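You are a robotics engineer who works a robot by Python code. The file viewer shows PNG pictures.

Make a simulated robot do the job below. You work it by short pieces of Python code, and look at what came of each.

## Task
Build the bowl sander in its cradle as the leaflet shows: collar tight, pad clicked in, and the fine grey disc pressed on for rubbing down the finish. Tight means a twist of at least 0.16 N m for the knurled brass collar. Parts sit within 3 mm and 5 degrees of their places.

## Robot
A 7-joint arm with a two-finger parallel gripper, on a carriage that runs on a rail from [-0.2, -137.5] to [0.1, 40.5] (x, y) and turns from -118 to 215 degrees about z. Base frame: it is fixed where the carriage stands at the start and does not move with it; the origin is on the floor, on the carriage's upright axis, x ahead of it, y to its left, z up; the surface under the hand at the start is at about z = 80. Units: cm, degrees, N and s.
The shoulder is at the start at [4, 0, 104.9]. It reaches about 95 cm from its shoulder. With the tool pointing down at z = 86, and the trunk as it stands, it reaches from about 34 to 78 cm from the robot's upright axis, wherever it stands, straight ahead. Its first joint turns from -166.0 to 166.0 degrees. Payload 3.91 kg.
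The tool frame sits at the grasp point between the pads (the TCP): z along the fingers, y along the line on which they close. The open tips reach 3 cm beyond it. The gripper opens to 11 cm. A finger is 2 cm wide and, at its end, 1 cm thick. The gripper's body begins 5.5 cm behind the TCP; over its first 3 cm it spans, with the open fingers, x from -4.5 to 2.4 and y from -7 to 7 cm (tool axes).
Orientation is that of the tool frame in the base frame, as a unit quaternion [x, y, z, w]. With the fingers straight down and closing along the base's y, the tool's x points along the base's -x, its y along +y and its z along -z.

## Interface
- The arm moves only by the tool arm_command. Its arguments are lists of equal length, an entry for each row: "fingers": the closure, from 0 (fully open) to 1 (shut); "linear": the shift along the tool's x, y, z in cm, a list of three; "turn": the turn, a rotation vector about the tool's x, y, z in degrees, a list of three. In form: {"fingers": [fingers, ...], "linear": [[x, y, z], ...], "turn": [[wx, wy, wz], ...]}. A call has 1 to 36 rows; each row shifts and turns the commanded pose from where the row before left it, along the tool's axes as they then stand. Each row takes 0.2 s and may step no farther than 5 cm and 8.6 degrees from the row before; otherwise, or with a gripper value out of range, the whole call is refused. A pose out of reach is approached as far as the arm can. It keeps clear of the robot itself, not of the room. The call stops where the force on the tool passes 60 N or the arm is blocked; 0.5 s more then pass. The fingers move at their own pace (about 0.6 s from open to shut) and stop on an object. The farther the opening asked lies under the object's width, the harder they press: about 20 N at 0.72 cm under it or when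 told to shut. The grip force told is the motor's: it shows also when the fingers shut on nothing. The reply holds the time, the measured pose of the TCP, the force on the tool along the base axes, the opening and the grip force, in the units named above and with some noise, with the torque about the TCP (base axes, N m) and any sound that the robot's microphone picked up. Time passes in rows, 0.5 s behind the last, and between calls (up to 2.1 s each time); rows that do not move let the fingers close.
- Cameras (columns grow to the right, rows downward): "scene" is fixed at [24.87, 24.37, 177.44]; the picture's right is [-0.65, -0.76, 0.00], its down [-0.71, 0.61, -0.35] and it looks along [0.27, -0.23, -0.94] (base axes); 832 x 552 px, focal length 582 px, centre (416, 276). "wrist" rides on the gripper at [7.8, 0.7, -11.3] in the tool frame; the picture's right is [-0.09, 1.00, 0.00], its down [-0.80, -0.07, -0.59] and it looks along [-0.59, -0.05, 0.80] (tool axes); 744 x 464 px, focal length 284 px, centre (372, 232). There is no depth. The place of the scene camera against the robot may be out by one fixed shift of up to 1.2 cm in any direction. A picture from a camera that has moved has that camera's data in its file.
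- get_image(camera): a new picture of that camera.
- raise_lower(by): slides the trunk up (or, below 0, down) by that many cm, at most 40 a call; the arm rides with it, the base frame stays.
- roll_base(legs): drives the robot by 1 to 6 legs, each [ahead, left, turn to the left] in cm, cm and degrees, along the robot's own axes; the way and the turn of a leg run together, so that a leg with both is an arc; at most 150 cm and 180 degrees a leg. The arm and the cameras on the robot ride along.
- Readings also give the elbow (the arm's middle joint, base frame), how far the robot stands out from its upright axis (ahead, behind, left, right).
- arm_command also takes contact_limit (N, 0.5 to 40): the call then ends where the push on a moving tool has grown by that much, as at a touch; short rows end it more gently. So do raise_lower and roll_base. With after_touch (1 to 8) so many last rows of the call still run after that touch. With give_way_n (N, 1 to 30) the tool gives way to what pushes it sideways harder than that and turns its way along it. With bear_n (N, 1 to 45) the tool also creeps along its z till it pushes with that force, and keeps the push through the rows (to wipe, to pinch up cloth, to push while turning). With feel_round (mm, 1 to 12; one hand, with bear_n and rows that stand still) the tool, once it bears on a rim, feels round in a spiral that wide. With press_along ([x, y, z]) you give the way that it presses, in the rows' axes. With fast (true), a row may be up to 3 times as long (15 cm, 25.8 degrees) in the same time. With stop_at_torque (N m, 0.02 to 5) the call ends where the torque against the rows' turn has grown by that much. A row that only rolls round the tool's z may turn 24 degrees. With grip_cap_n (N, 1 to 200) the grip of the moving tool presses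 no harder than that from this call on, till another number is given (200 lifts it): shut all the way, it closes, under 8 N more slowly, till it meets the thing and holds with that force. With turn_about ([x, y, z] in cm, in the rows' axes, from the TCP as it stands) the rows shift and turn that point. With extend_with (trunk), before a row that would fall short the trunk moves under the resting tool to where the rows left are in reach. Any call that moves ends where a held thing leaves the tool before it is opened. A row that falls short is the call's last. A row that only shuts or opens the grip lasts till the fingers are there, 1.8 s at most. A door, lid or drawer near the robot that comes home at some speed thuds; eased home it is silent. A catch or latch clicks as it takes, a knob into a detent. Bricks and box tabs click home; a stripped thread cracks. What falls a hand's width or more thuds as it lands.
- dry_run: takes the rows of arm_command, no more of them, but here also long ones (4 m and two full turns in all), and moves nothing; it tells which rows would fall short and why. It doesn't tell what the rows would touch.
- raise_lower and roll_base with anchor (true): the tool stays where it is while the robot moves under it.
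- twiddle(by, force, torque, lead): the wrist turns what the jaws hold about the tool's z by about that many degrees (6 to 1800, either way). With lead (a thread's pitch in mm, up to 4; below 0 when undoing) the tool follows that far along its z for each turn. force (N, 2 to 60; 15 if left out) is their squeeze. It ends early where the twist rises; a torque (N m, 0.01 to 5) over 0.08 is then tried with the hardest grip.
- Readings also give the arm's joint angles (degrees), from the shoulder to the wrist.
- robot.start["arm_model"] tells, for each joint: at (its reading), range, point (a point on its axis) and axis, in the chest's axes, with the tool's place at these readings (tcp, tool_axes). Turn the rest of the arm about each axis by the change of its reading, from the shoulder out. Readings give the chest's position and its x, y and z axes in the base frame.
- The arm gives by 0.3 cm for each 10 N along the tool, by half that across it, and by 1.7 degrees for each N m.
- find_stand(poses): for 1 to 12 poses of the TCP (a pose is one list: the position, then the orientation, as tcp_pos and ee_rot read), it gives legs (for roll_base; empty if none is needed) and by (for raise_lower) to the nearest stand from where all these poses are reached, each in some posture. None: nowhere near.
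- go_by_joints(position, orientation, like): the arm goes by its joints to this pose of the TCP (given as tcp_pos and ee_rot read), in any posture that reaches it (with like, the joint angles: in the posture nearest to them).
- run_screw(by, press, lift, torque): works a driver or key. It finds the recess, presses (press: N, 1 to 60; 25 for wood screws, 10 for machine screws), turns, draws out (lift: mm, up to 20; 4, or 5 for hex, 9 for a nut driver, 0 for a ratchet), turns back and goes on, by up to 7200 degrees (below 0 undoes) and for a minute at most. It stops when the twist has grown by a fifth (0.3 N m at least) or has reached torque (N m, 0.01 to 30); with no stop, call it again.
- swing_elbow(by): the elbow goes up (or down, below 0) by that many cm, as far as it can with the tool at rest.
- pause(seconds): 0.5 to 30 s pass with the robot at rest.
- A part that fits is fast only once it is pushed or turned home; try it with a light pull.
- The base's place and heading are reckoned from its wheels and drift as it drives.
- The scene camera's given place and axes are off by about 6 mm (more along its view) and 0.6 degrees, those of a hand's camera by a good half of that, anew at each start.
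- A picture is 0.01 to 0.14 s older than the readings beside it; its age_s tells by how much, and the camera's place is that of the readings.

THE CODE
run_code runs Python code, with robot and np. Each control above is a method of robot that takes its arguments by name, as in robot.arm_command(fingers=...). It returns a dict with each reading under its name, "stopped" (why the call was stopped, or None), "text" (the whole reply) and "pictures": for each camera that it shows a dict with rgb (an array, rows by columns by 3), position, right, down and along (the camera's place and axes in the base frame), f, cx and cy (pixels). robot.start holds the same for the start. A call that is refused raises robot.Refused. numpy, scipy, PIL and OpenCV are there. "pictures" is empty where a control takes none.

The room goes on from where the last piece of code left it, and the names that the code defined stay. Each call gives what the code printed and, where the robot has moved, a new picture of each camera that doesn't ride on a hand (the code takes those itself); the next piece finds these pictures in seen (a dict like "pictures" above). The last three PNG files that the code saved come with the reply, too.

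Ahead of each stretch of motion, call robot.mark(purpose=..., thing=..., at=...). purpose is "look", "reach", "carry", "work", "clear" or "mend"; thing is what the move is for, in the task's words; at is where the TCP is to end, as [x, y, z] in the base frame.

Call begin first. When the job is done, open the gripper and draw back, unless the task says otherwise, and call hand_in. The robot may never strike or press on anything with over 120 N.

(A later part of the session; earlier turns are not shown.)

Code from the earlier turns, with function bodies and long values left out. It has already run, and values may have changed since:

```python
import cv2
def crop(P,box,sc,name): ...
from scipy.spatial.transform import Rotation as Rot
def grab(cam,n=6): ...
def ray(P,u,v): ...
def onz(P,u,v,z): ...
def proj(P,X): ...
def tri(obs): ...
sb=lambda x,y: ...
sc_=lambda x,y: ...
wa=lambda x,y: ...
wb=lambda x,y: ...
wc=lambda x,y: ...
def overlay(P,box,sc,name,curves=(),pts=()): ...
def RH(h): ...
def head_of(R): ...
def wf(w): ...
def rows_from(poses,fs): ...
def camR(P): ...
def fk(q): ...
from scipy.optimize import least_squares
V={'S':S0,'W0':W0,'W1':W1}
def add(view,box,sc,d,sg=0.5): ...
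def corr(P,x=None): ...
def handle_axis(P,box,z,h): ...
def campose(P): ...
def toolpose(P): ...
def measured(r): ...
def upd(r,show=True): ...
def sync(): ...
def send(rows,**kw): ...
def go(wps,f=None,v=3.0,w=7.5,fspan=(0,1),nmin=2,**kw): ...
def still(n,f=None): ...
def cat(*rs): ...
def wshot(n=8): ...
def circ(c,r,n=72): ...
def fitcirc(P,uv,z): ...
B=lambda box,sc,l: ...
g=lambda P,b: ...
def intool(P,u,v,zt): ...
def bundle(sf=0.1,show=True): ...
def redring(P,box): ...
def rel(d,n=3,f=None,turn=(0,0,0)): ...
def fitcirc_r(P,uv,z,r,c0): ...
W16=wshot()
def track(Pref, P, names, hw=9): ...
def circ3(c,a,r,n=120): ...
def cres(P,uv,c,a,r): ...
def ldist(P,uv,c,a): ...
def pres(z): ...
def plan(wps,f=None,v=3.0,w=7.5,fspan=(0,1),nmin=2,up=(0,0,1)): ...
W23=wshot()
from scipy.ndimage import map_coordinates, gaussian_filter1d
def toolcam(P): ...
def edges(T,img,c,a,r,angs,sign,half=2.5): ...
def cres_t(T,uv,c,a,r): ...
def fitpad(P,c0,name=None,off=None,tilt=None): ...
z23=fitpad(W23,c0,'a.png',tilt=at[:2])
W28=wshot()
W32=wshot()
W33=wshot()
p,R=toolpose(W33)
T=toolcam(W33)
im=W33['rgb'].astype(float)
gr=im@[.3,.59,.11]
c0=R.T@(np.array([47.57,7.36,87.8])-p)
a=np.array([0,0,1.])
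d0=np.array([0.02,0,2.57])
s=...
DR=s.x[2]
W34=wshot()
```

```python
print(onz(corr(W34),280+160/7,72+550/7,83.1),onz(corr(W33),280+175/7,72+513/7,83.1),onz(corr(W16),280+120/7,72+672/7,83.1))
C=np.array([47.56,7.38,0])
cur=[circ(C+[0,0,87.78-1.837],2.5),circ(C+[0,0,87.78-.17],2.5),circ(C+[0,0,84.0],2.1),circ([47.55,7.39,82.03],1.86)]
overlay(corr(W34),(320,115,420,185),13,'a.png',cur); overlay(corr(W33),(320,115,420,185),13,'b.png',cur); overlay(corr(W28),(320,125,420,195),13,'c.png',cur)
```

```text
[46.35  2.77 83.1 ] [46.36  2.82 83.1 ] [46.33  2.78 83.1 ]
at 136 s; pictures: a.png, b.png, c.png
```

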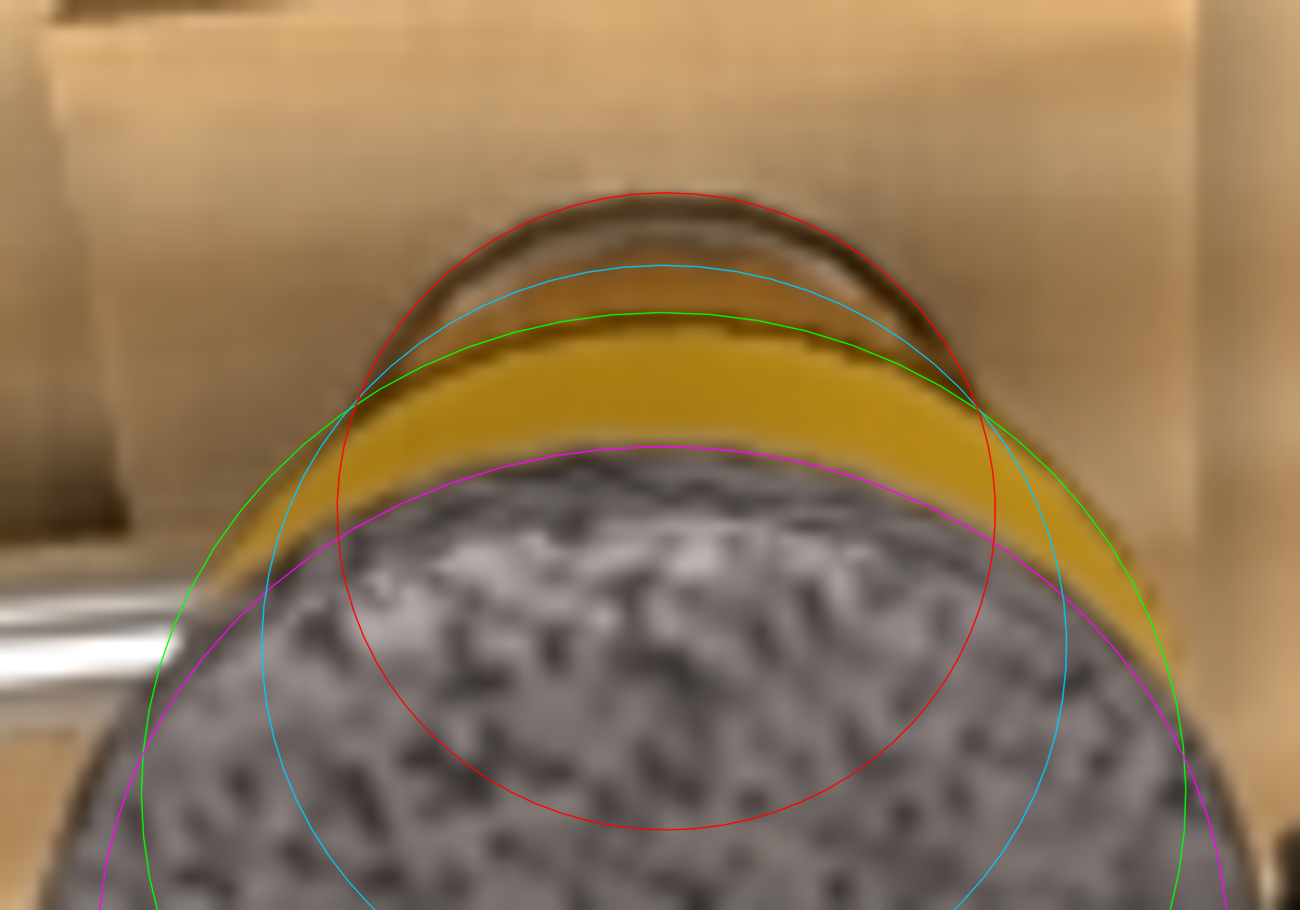

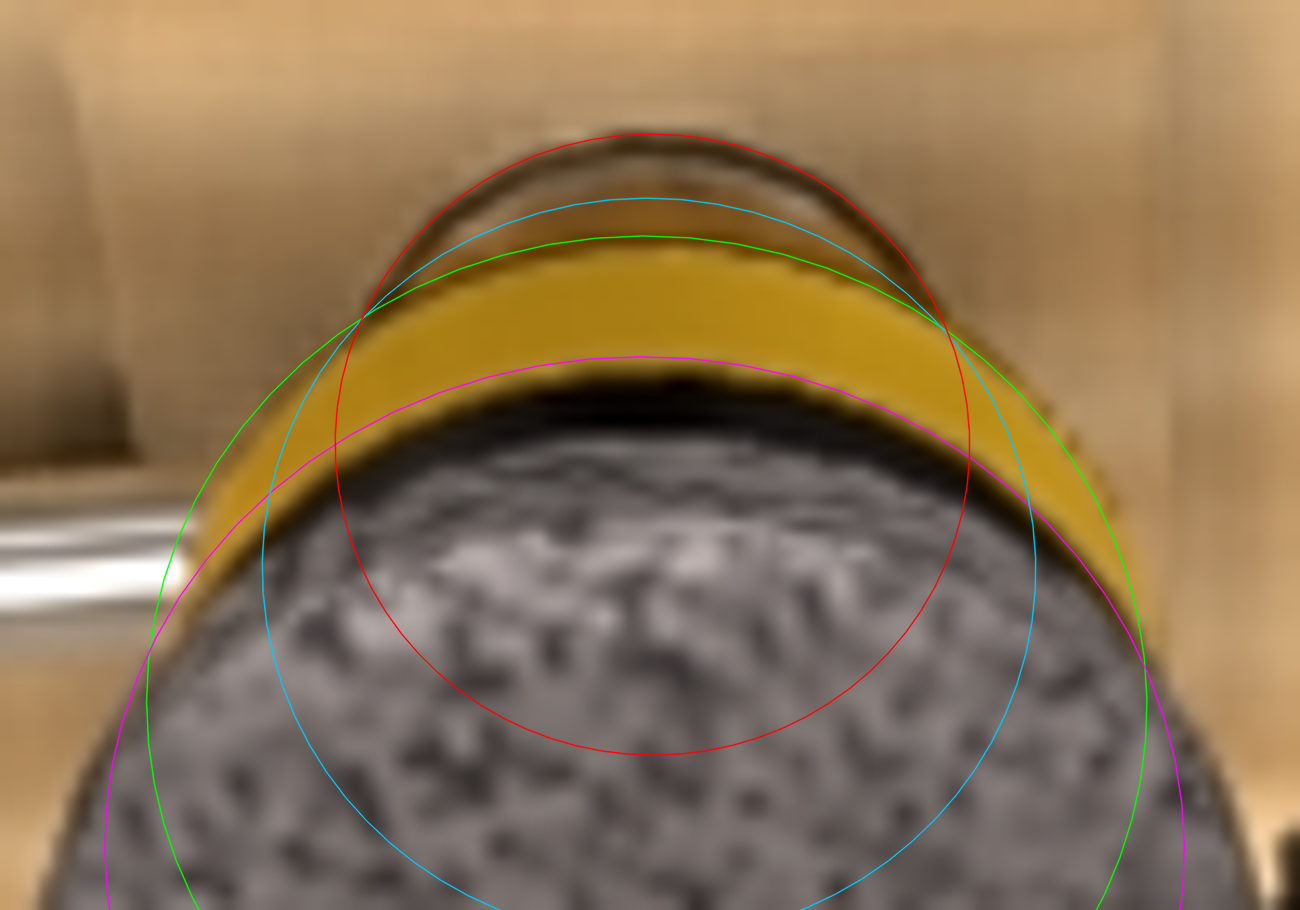

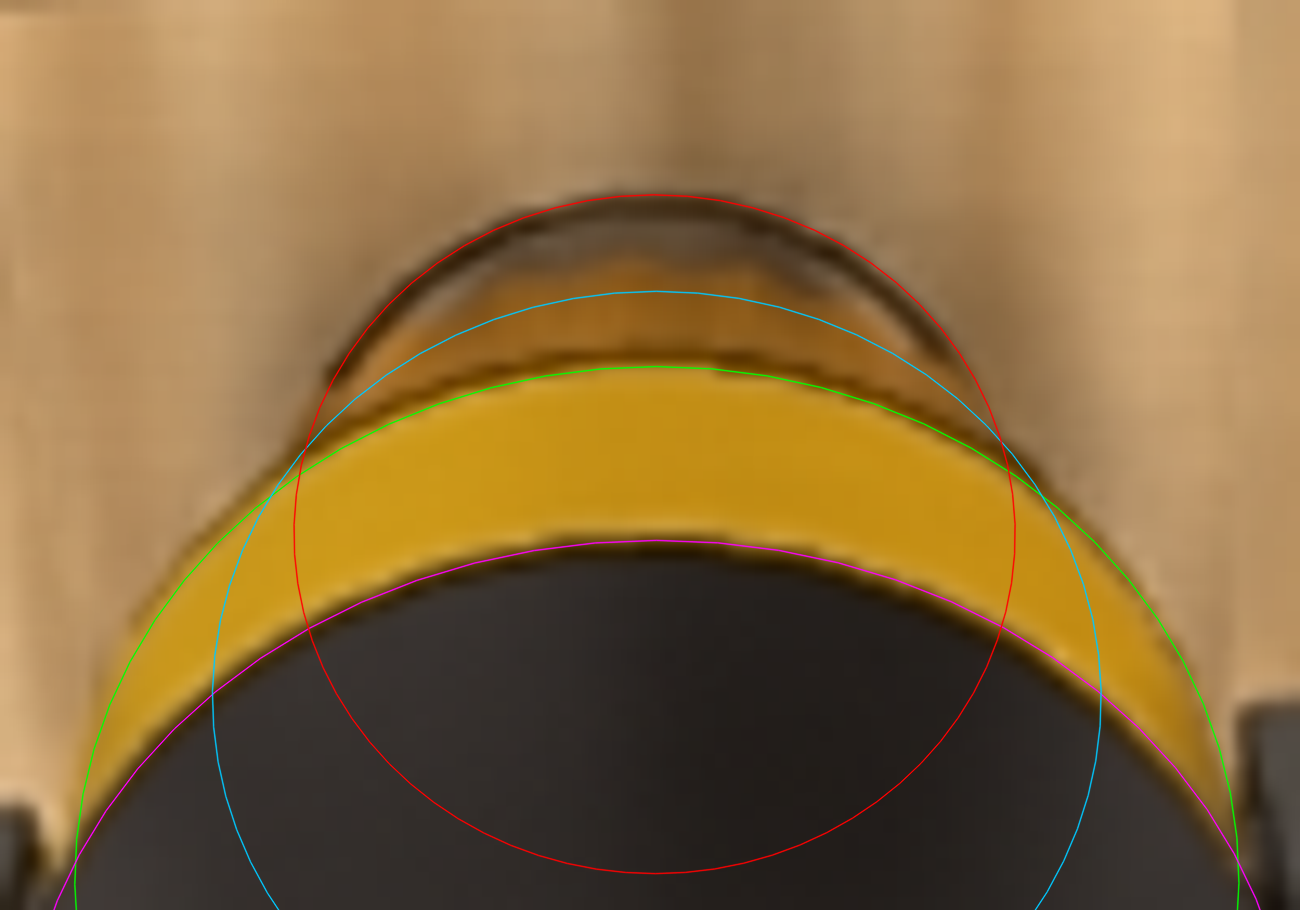

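```python
send(still(7),bear_n=25)
W35=wshot(); crop(W35,(280,72,460,262),7,'b.png')
for b in[(335,165,405,225),(300,85,440,120),(335,135,405,147)]: print(cv2.phaseCorrelate(g(W34,b),g(W35,b)))
print(cv2.phaseCorrelate(g(W32,(335,165,405,225)),g(W34,(335,165,405,225))))
```

```text
clock: 137.6
tcp_pos: [47.6, 7.49, 91.36]
ee_rot: [0.002, 1.0, 0.001, 0.0]
contact_force: [-2.7, -0.5, 24.5]
mean force: [-2.91, -0.45, 23.77]
wrist_torque: [-0.06, 0.09, 0.0]
grip_width: 5.19
grip_force: 20.2
joint angles: [-14.1, 24.8, -5.4, 117.5, 4.0, 37.9, 6.1]
joints allow a turn about the tool's z of: [220.0, -240.0]
chest position: [-0.18, 0.02, 105.0]
>> meas [47.69  7.43 91.33] heading 179.89 z axis [-0.0009  0.0029 -1.    ]
>> cmd  [47.65  7.43 91.39] heading 179.81 z axis [-0.0027  0.0025 -1.    ]
stopped None
((0.00962885215113829, 0.24622292891774578), 0.9651176518864102)
((0.04004950956594655, -0.3914919631804956), 0.9082130980160501)
((-0.13588952691991096, 0.011703550802715235), 1.0130164297642532)
((-0.04142159550012536, 0.01590403260322759), 0.9244146093174264)
at 138 s; pictures: scene, b.png
```

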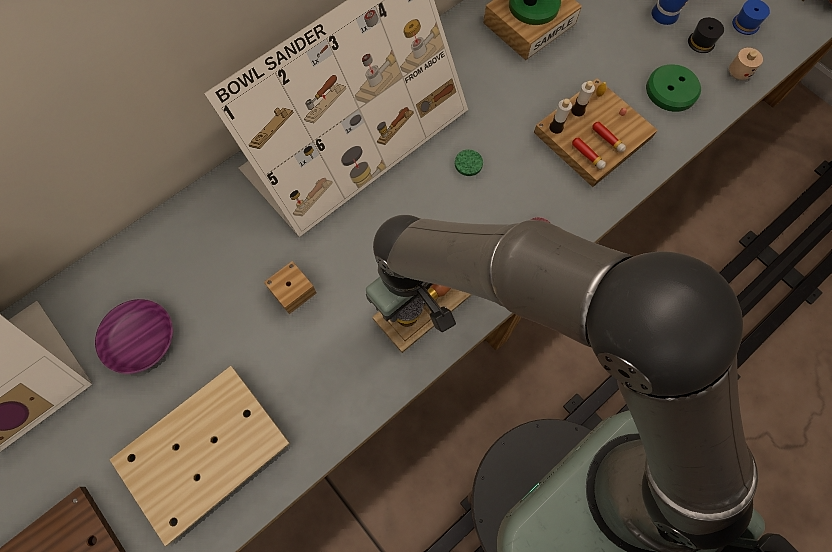

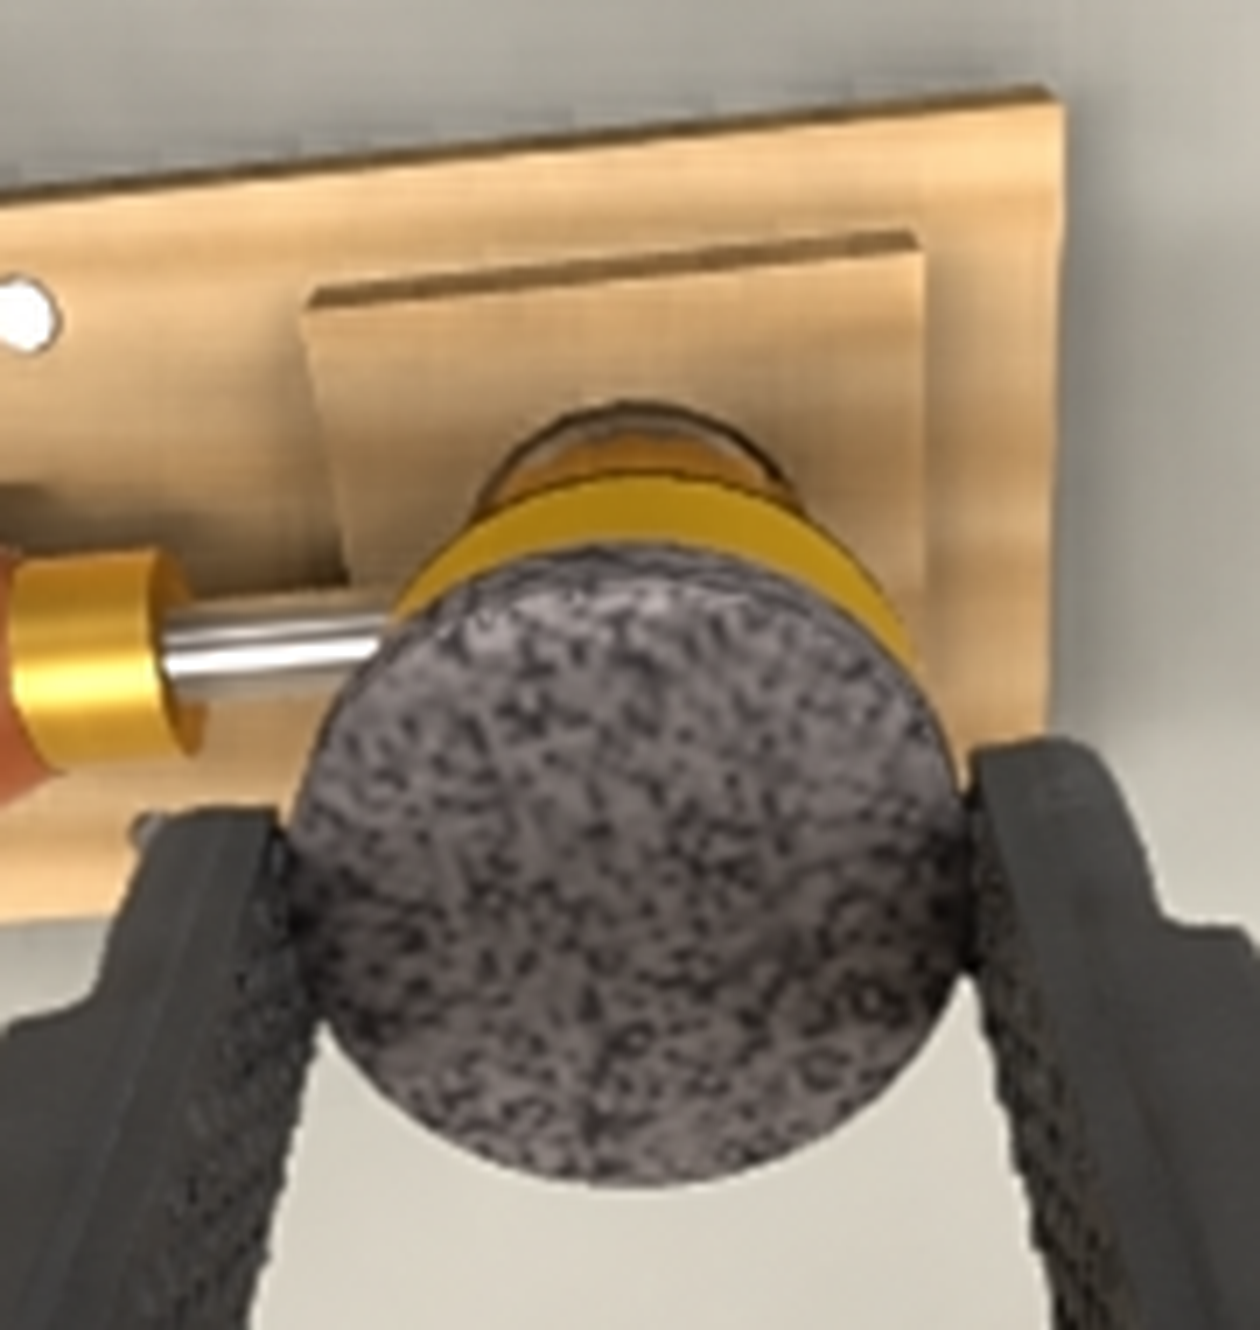

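```python
robot.mark(purpose='work',thing='light pull on the fine grey disc',at=[47.6,7.42,91.55])
r=send(cat(rel([0,0,-0.35],3),still(2)))
fz=r['contact_force'][2]
if fz>1.5: r=send(cat(rel([0,0,-(fz*0.028+0.27)],3),still(3)))
W36=wshot(); crop(W36,(280,72,460,262),7,'b.png')
A=np.hstack([W35['rgb'][120:250,280:410],W36['rgb'][120:250,280:410]]); crop(A,(0,0,260,130),6,'a.png')
```

```text
clock: 138.7
tcp_pos: [47.63, 7.49, 91.37]
ee_rot: [0.002, 1.0, 0.0, -0.001]
contact_force: [-2.4, -1.2, 18.0]
mean force: [-3.59, -2.18, 17.94]
wrist_torque: [-0.06, 0.1, 0.0]
grip_width: 5.19
grip_force: 19.7
joint angles: [-14.1, 24.8, -5.5, 117.4, 3.9, 38.1, 6.2]
joints allow a turn about the tool's z of: [220.0, -240.0]
chest position: [-0.15, 0.02, 105.0]
>> meas [47.72  7.37 91.36] heading 179.81 z axis [-0.0025  0.001  -1.    ]
>> cmd  [47.69  7.43 91.68] heading 179.89 z axis [-0.0009  0.0029 -1.    ]
stopped None
clock: 140.0
tcp_pos: [47.66, 7.36, 91.6]
ee_rot: [0.0, 1.0, -0.001, -0.001]
contact_force: [-0.9, -1.3, -0.5]
mean force: [-0.14, -0.35, -0.14]
wrist_torque: [-0.05, 0.03, -0.02]
grip_width: 5.19
grip_force: 19.6
joint angles: [-14.4, 24.5, -5.6, 117.4, 3.6, 38.5, 6.6]
joints allow a turn about the tool's z of: [220.0, -240.0]
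chest position: [0.06, 0.08, 104.95]
heard: pop
>> meas [47.66  7.39 91.52] heading 179.90 z axis [-0.0035 -0.002  -1.    ]
>> cmd  [47.69  7.43 92.45] heading 179.89 z axis [-0.0009  0.0029 -1.    ]
stopped None
at 140 s; pictures: scene, b.png, a.png
```

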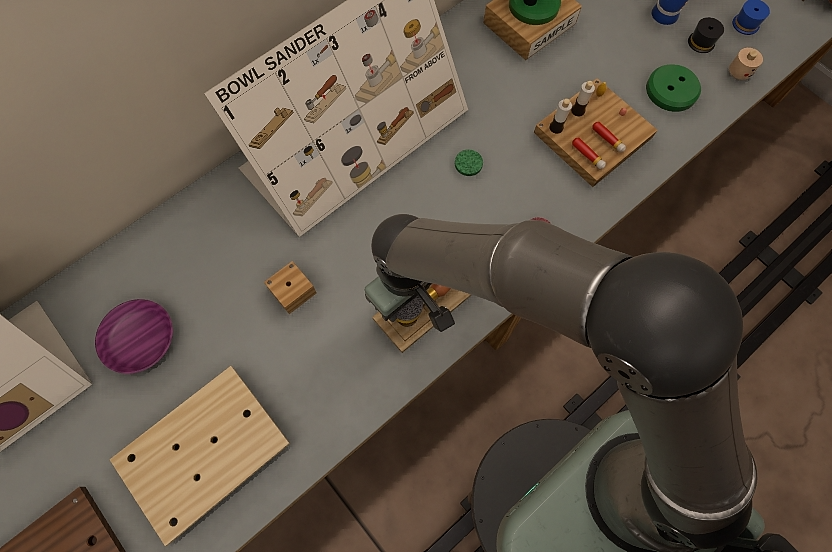

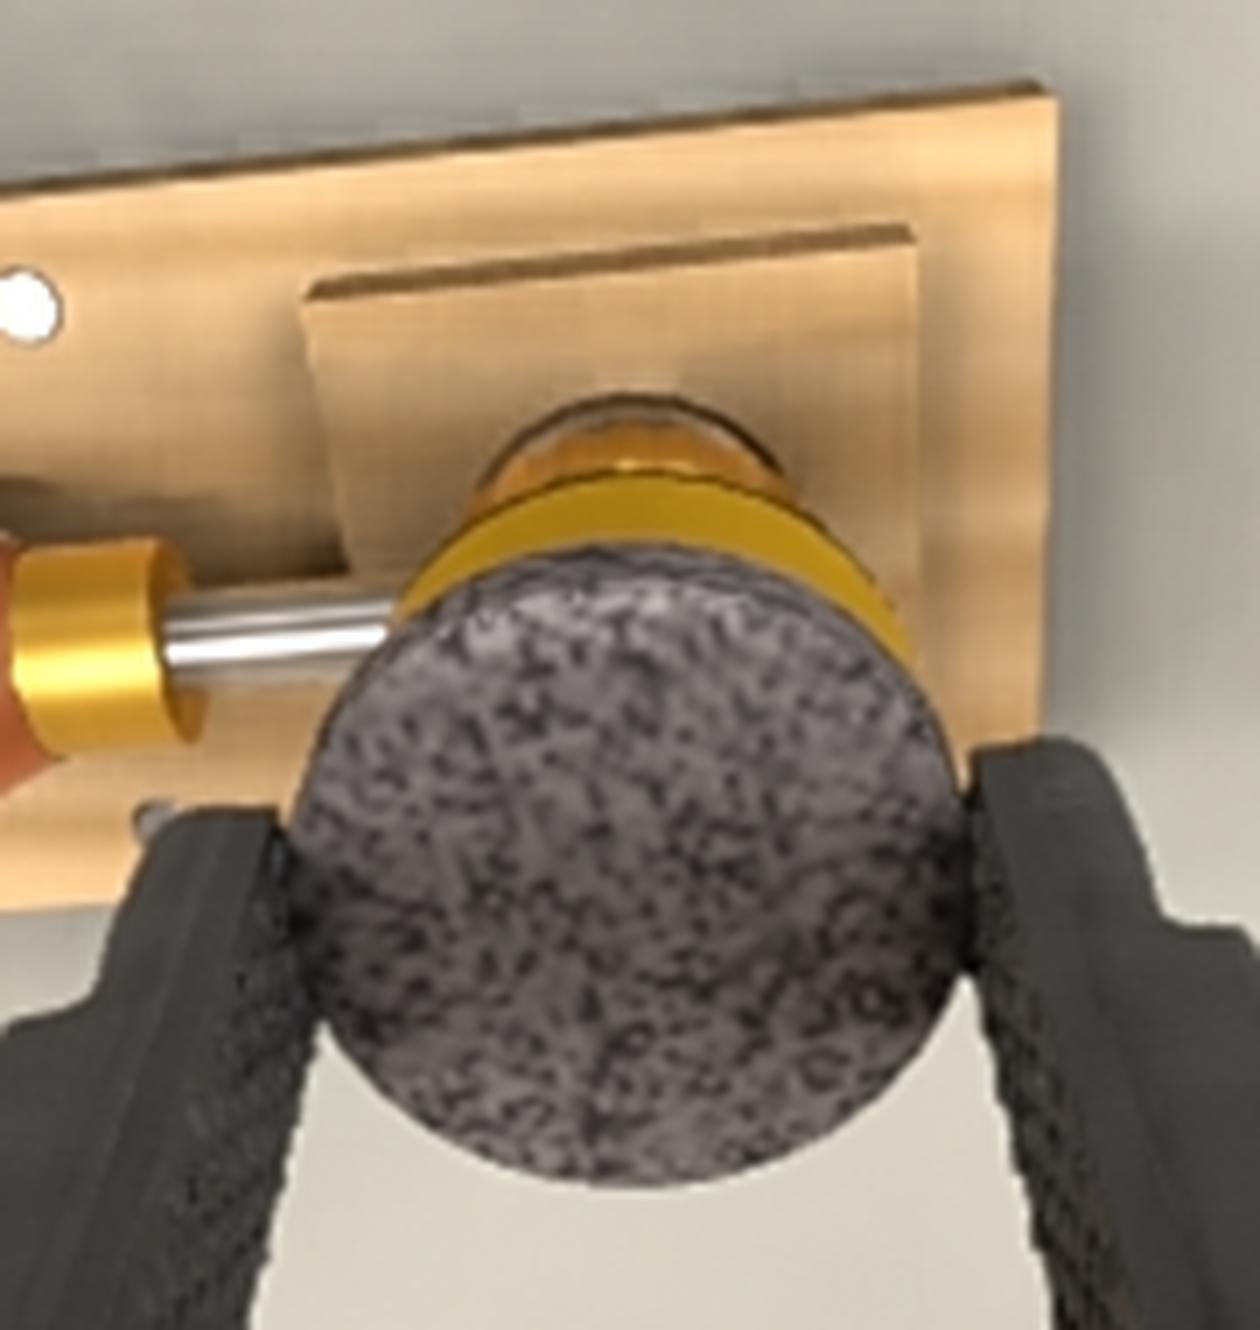

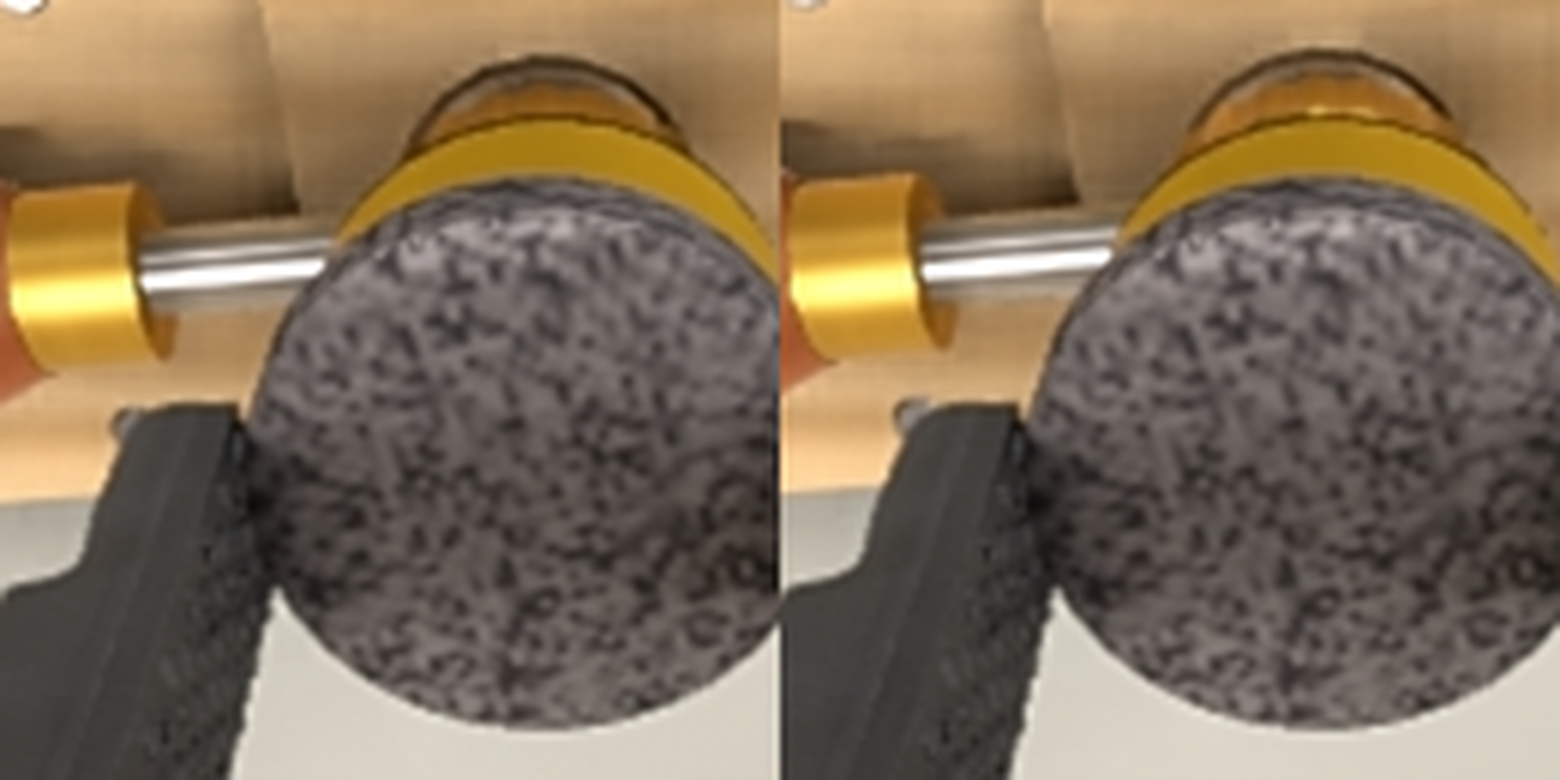

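```python
sync()
robot.mark(purpose='mend',thing='click the pad in again',at=[47.6,7.4,91.3])
send(rel([0.03,0,-1.2],4))
W37=wshot(); crop(W37,(280,72,460,262),7,'a.png')
send(cat(rel([0,0,1.0],4),still(8)),bear_n=14)
W38=wshot(); crop(W38,(280,72,460,262),7,'b.png')
```

```text
clock: 141.3
tcp_pos: [47.54, 7.55, 92.9]
ee_rot: [0.0, 1.0, 0.0, 0.0]
contact_force: [0.2, 0.5, -0.9]
wrist_torque: [0.01, 0.01, 0.0]
grip_width: 5.19
grip_force: 20.5
joint angles: [-14.5, 23.0, -5.7, 117.1, 3.4, 40.1, 6.7]
joints allow a turn about the tool's z of: [220.0, -240.0]
chest position: [0.07, 0.08, 104.95]
>> meas [47.62  7.46 92.82] heading 179.95 z axis [-0.0006 -0.0006 -1.    ]
>> cmd  [47.64  7.39 92.73] heading 179.90 z axis [-0.0035 -0.002  -1.    ]
stopped None
clock: 143.8
tcp_pos: [47.68, 7.48, 91.14]
ee_rot: [0.001, 1.0, 0.0, 0.003]
contact_force: [0.5, 0.3, 15.3]
mean force: [0.7, -0.15, 14.86]
wrist_torque: [0.03, -0.04, 0.03]
grip_width: 5.19
grip_force: 19.8
joint angles: [-14.2, 24.7, -5.4, 117.7, 3.7, 37.5, 6.5]
joints allow a turn about the tool's z of: [220.0, -240.0]
chest position: [0.01, 0.07, 104.95]
>> meas [47.71  7.43 91.18] heading 179.86 z axis [ 0.0048  0.0005 -1.    ]
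>> cmd  [47.63  7.39 91.73] heading 179.90 z axis [-0.0035 -0.002  -1.    ]
stopped None
at 144 s; pictures: scene, a.png, b.png
```

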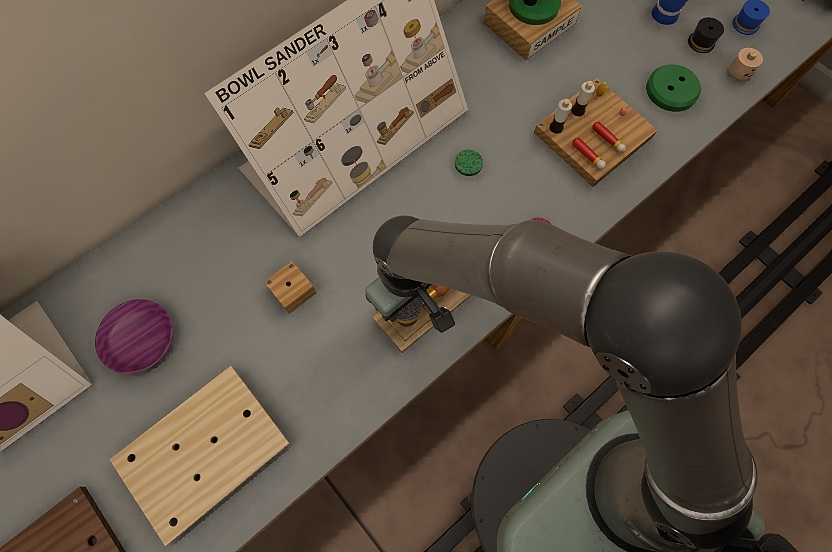

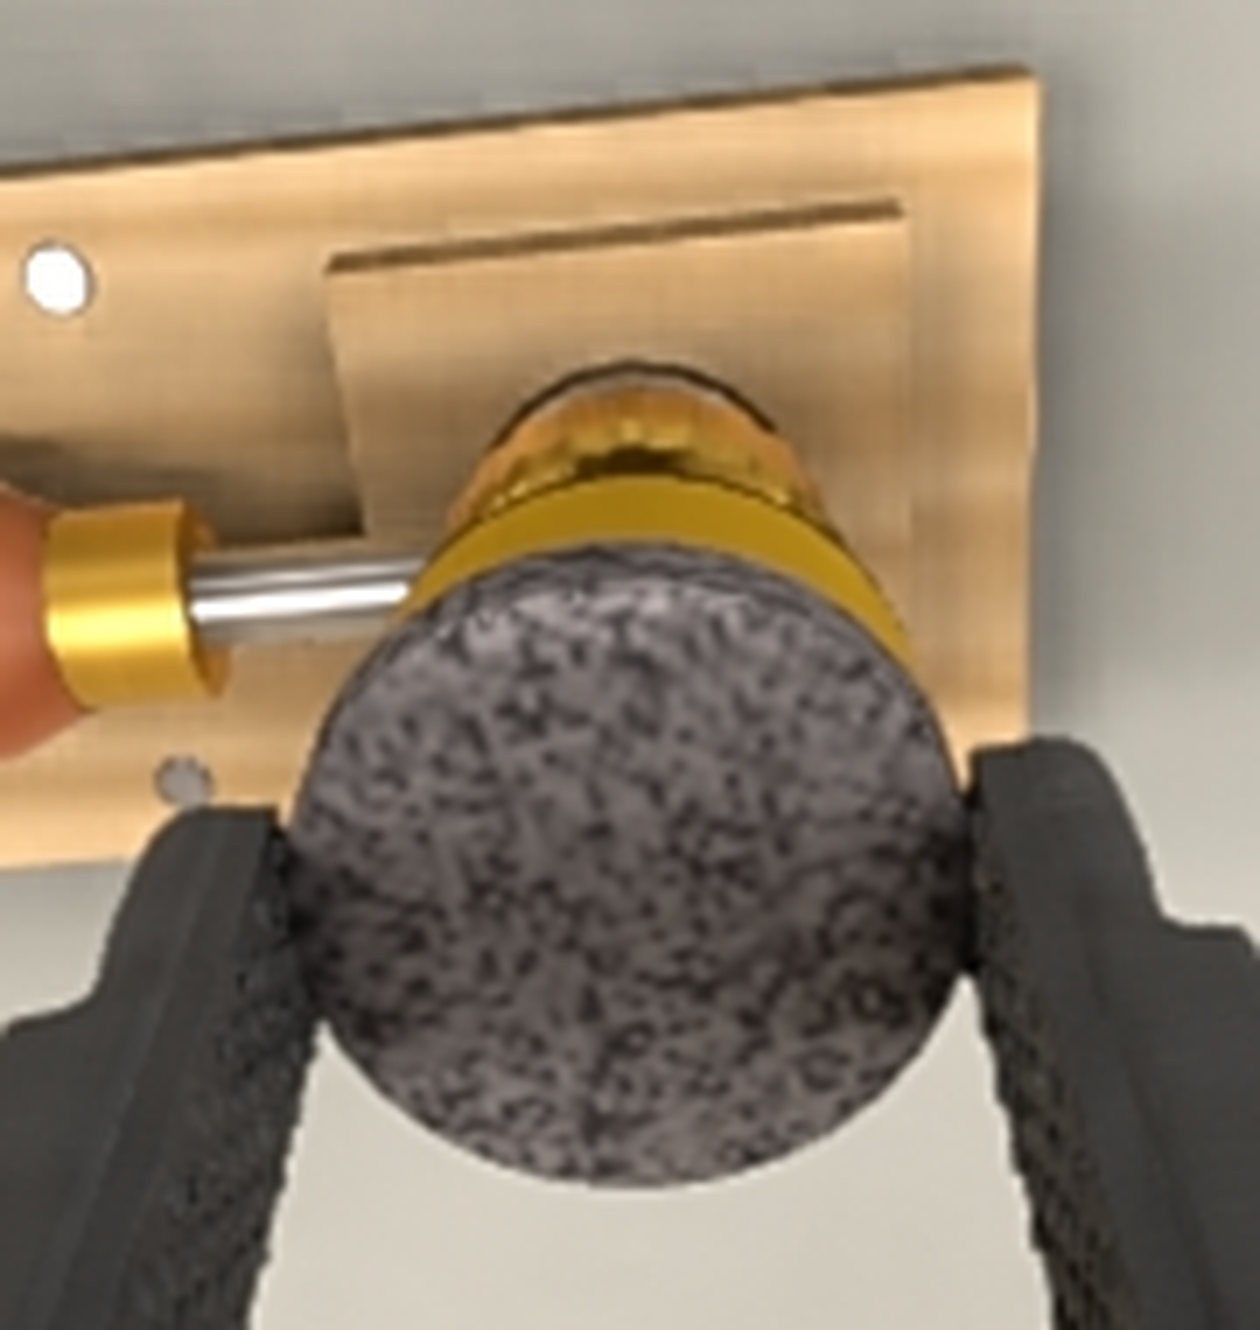

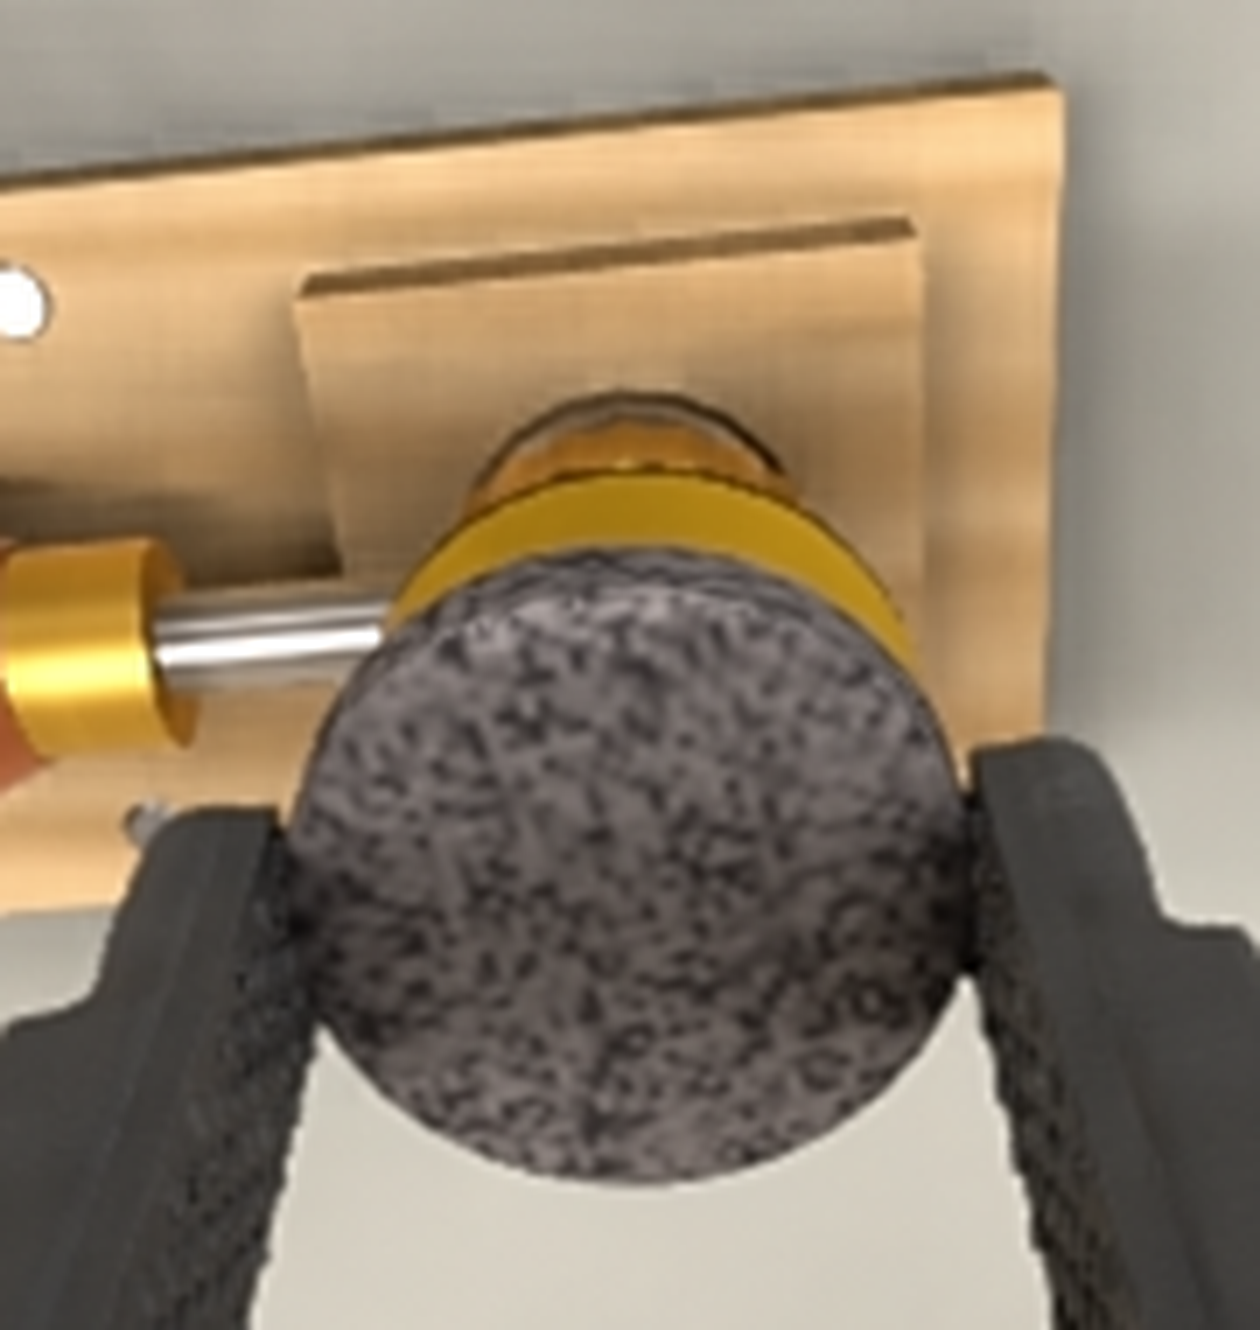

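```python
send(still(6),bear_n=22)
W39=wshot(); crop(W39,(280,72,460,262),7,'b.png')
A=np.hstack([P['rgb'][122:162,340:405] for P in(W34,W38,W39)]); crop(A,(0,0,195,40),8,'a.png')
for b in[(335,165,405,225),(345,152,395,172),(345,215,395,235)]: print(cv2.phaseCorrelate(g(W34,b),g(W39,b)))
```

```text
clock: 145.2
tcp_pos: [47.7, 7.48, 91.13]
ee_rot: [0.001, 1.0, 0.0, 0.003]
contact_force: [0.7, 0.3, 22.7]
mean force: [0.13, -0.11, 20.29]
wrist_torque: [-0.01, 0.01, -0.01]
grip_width: 5.19
grip_force: 19.9
joint angles: [-14.2, 24.8, -5.4, 117.5, 3.7, 37.5, 6.5]
joints allow a turn about the tool's z of: [220.0, -240.0]
chest position: [-0.08, 0.03, 105.01]
>> meas [47.81  7.45 91.26] heading 179.87 z axis [ 0.0061  0.0006 -1.    ]
>> cmd  [47.71  7.43 91.18] heading 179.86 z axis [ 0.0048  0.0005 -1.    ]
stopped None
((0.021550658417332613, 1.0161706780484003), 0.8625211744396775)
((-0.09229435791268514, 1.238956152998247), 0.9208773074150085)
((0.024703684513625035, 0.21590380171203805), 1.0176330976486205)
at 145 s; pictures: scene, b.png, a.png
```

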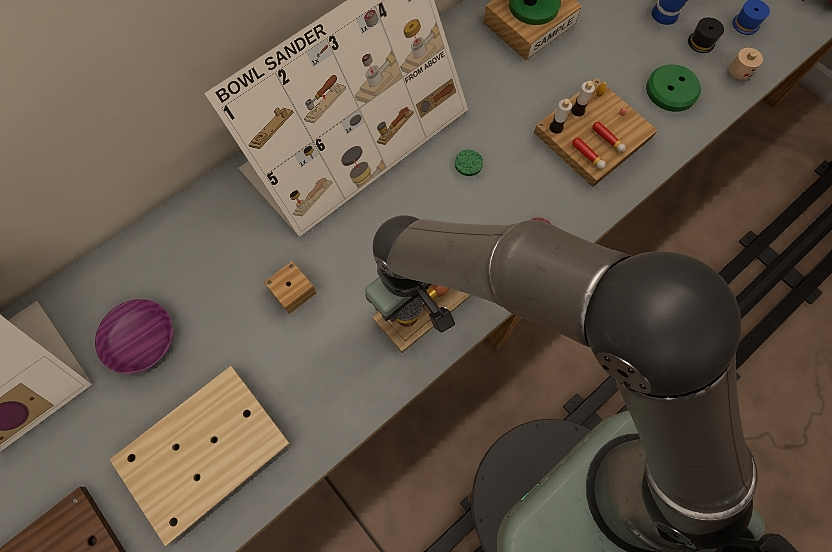

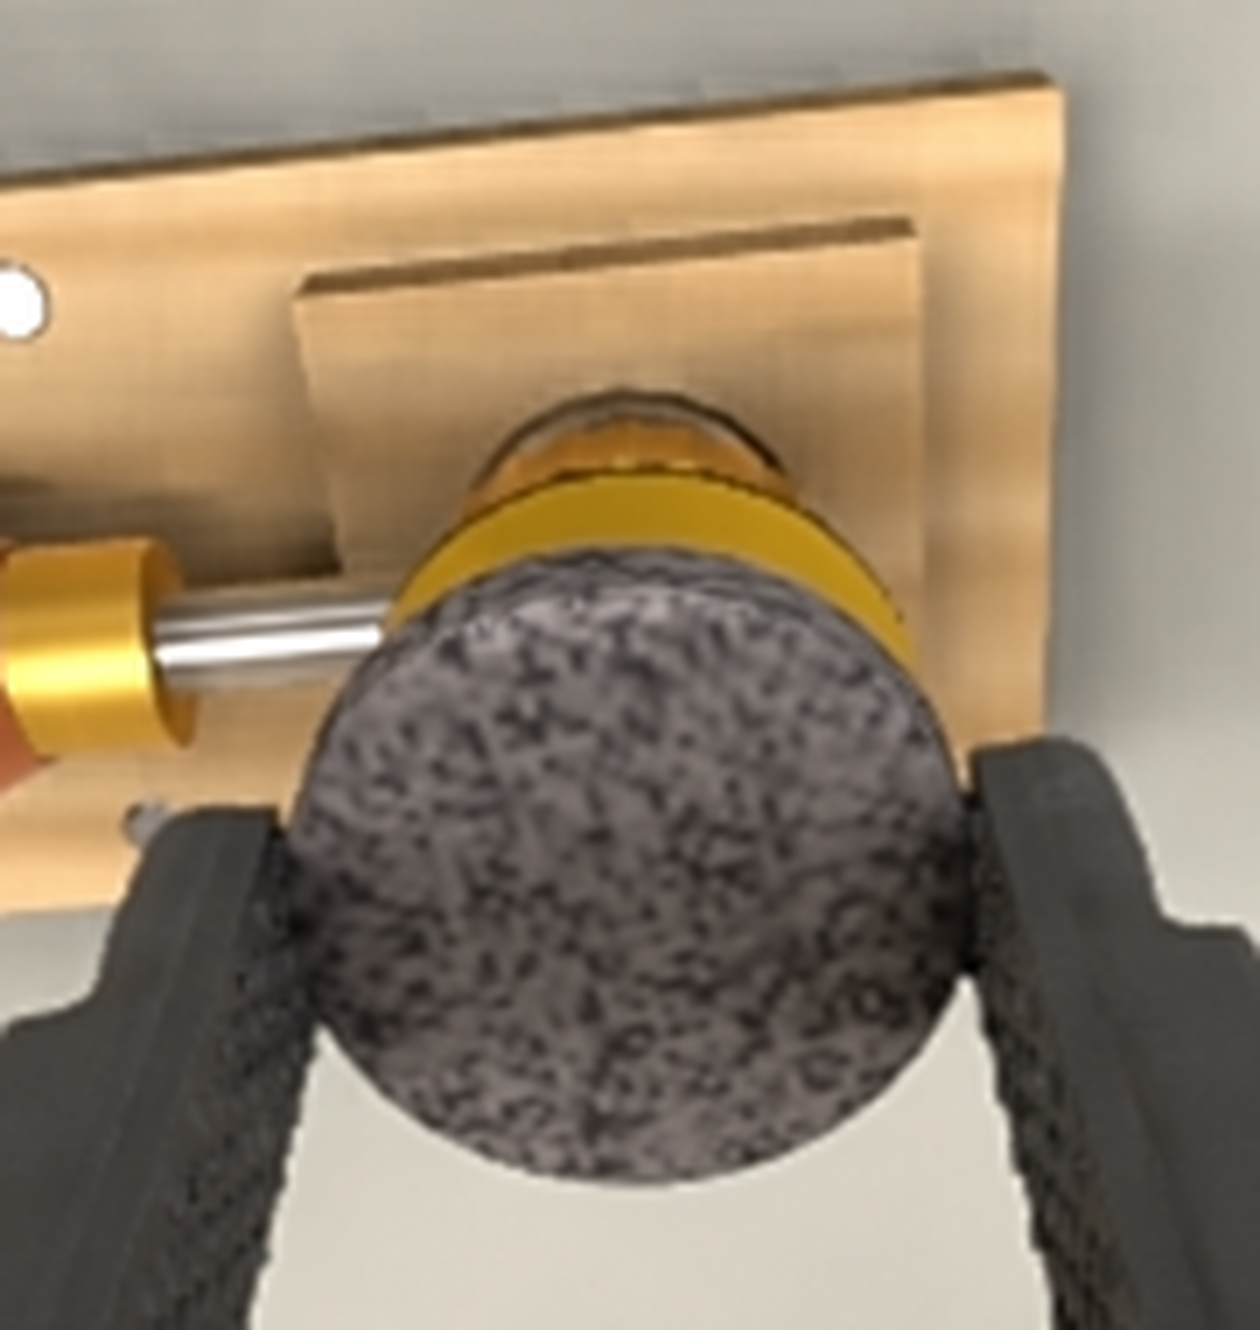

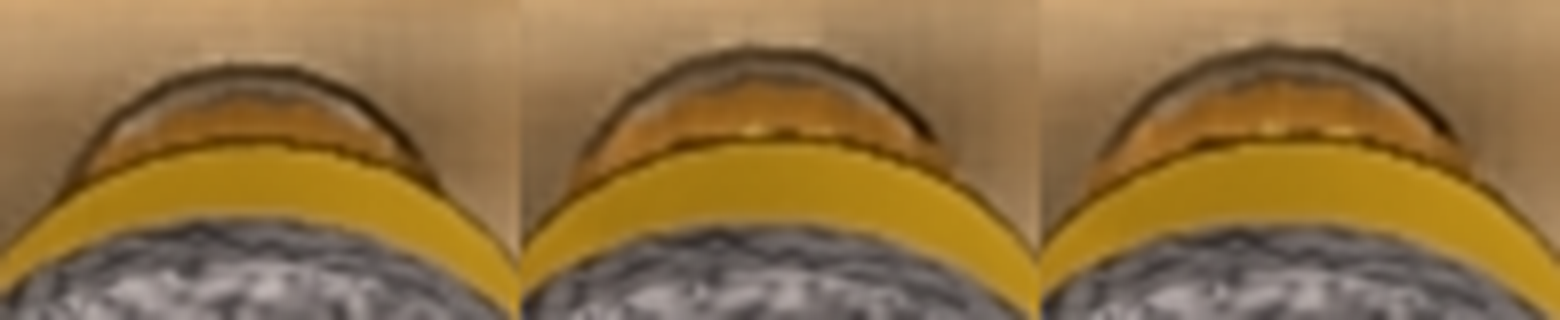

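```python
def discpose(P,ref=W33,d0=np.array([0.01,-0.02,2.57]),x0=None):
    T=toolcam(ref);a=np.arange(-2.4,2.41,.04);xx,yy=np.meshgrid(a,a);m=xx**2+yy**2<2.35**2;Q=np.c_[xx[m],yy[m],0*xx[m]]
    def hp(P):
        G=np.log(P['rgb'].astype(float).mean(2)+5);return cv2.GaussianBlur(G,(0,0),.7)-cv2.GaussianBlur(G,(0,0),3)
    A,Bm=hp(ref),hp(P);smp=lambda G,uv:map_coordinates(G,[uv[:,1]-.5,uv[:,0]-.5],order=3,prefilter=False)
    r0=smp(A,proj(T,Q+d0))
    s=least_squares(lambda z:smp(Bm,proj(T,Rot.from_rotvec(z[3:]).apply(Q)+d0+z[:3]))-r0,np.zeros(6) if x0 is None else x0,x_scale=[.05]*3+[.01]*3,diff_step=None)
    ax=Rot.from_rotvec(s.x[3:]).apply([0,0,1]);return d0+s.x[:3],ax,np.std(s.fun)/np.std(r0)
def handpose(P,ref=W33):
    # hand pose from the cradle's wood, by the picture alone
    Cr=corr(ref);Qs=[]
    for (x0,x1,y0,y1,z) in[(43.3,44.2,-7,12.2,81.01),(43.3,45.2,-7,3.6,81.01),(43.3,50,11.1,12.2,81.01),(44.5,45.3,4.3,10.5,82.03),(43.3,44.1,-12.9,-7,81.01)]:
        xx,yy=np.meshgrid(np.arange(x0,x1,.06),np.arange(y0,y1,.06));Qs.append(np.c_[xx.ravel(),yy.ravel(),np.full(xx.size,z)])
    Q=np.vstack(Qs)
    def hp(P):
        G=np.log(P['rgb'][...,2].astype(float)+5);return cv2.GaussianBlur(G,(0,0),1.0)-cv2.GaussianBlur(G,(0,0),4)
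    A,Bm=hp(ref),hp(P);smp=lambda G,uv:map_coordinates(G,[uv[:,1]-.5,uv[:,0]-.5],order=3,prefilter=False)
    r0=smp(A,proj(Cr,Q));T=toolcam(ref);p,R=P.get('fk0',P['fk'])
    f=lambda z:np.r_[smp(Bm,proj(T,(Q-p-z[:3])@(Rot.from_rotvec(z[3:]).as_matrix()@R)))-r0,z[3:]*40]
    s=least_squares(f,np.zeros(6),x_scale=[.05]*3+[.003]*3);return p+s.x[:3],Rot.from_rotvec(s.x[3:]).as_matrix()@R
for n in(32,34,35,36,37,38,39):
    P=globals()['W%d'%n];c,ax,e=discpose(P)
    p,R=handpose(P) if n>32 else P['fk']
    print(n,'in hand',np.round(c,3),np.array2string(ax,precision=3),round(e,2),'| hand',p,np.array2string(R[:,2],precision=3),'| disc top',p+R@c,np.array2string(R@ax,precision=3))
```

```text
32 in hand [ 0.01 -0.02  2.57] [ 0.001 -0.002  1.   ] 0.15 | hand [40.03  7.28 83.26] [-0.004  0.002 -1.   ] | disc top [40.01  7.26 80.69] [-0.004  0.    -1.   ]
34 in hand [ 0.01 -0.02  2.57] [ 0. -0.  1.] 0.03 | hand [47.56  7.33 91.38] [ 0.     0.004 -1.   ] | disc top [47.55  7.33 88.81] [-0.     0.004 -1.   ]
35 in hand [ 0.01 -0.02  2.54] [ 0.008 -0.     1.   ] 0.05 | hand [47.6   7.32 91.32] [ 0.002  0.006 -1.   ] | disc top [47.59  7.31 88.77] [-0.006  0.006 -1.   ]
36 in hand [ 0.01 -0.02  2.54] [ 0.008 -0.     1.   ] 0.05 | hand [47.64  7.46 91.56] [-0.001 -0.003 -1.   ] | disc top [47.63  7.43 89.02] [-0.009 -0.003 -1.   ]
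37 in hand [ 0.01 -0.02  2.54] [ 0.008 -0.     1.   ] 0.05 | hand [47.6   7.39 92.76] [-0.001 -0.    -1.   ] | disc top [47.59  7.37 90.22] [-0.008 -0.001 -1.   ]
38 in hand [ 0.   -0.02  2.51] [ 0.033 -0.     0.999] 0.08 | hand [47.68  7.38 91.26] [ 0.007  0.003 -1.   ] | disc top [47.7   7.37 88.75] [-0.026  0.002 -1.   ]
39 in hand [ 0.   -0.02  2.51] [ 0.033 -0.001  0.999] 0.08 | hand [47.69  7.38 91.25] [ 0.007  0.003 -1.   ] | disc top [47.71  7.37 88.75] [-0.026  0.003 -1.   ]
at 145 s; pictures: none, as the robot has not moved
```

```python
def padedges(P,c0,a,top,name=None,lim=68):
    T=toolcam(P);im=P['rgb'].astype(float);gr=im@[.3,.59,.11];c=np.array(c0,float);a=np.array(a,float)
    yl=im[...,1]-1.3*im[...,2]
    for it in range(2):
        e3=edges(T,yl,c+a*z23[6],a,2.5,np.arange(-lim,lim+1,2),-1,2.5)
        e2=edges(T,gr,c+a*z23[5],a,2.5,np.arange(-50,51,2),1,2.5) if top else None
        f=lambda y:np.r_[cres_t(T,e3,y+a*z23[6],a,2.5),cres_t(T,e2,y+a*z23[5],a,2.5) if top else []]
        s=least_squares(lambda y:f(np.r_[y,c[2]]),c[:2],loss='soft_l1',f_scale=.2);c[:2]=s.x
    s2=least_squares(f,c,loss='soft_l1',f_scale=.2)
    print('fixed z',c,np.std(s.fun).round(2),'free',s2.x,np.std(s2.fun).round(2));return c
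padedges(W28,[0,0,1.39],[0,0,1],True,lim=60);padedges(W28,[0,0,1.39],[0,0,1],False,lim=60)
padedges(W23,[0,0.15,4.26],[0,0,1],True,lim=60)
padedges(W33,[0,0,4.58],[0,0,1],True,lim=60);padedges(W33,[0,0,4.58],[0,0,1],False,lim=60)
for P,ax,z in((W34,[0,0,1],3.59),(W37,[.008,0,1],3.56),(W39,[.033,0,1],3.53)):
    padedges(P,[0,0,z],ax,False,lim=60);padedges(P,[0,0,z-.3],ax,False,lim=60)
S39=grab('scene',8);crop(S39,(370,280,450,350),14,'a.png')
```

```text
fixed z [ 0.02 -0.02  1.39] 0.61 free [ 0.13 -0.    1.12] 0.57
fixed z [-0.   -0.06  1.39] 0.76 free [0.33 0.01 0.45] 0.61
fixed z [0.02 0.16 4.26] 0.42 free [0.16 0.17 3.81] 0.39
fixed z [0.   0.   4.58] 0.65 free [0.16 0.03 4.1 ] 0.6
fixed z [0.04 0.01 4.58] 0.76 free [0.02 0.01 4.65] 0.77
fixed z [-0.01  0.07  3.59] 0.82 free [0.13 0.09 3.09] 0.7
fixed z [0.07 0.08 3.29] 0.81 free [0.17 0.09 2.91] 0.74
fixed z [-0.01  0.07  3.56] 0.92 free [0.22 0.1  2.76] 0.72
fixed z [0.08 0.08 3.26] 0.96 free [0.31 0.11 2.43] 0.78
fixed z [0.02 0.08 3.53] 0.85 free [0.13 0.09 3.14] 0.74
fixed z [0.1  0.09 3.23] 0.83 free [0.13 0.09 3.11] 0.81
at 145 s; pictures: a.png
```

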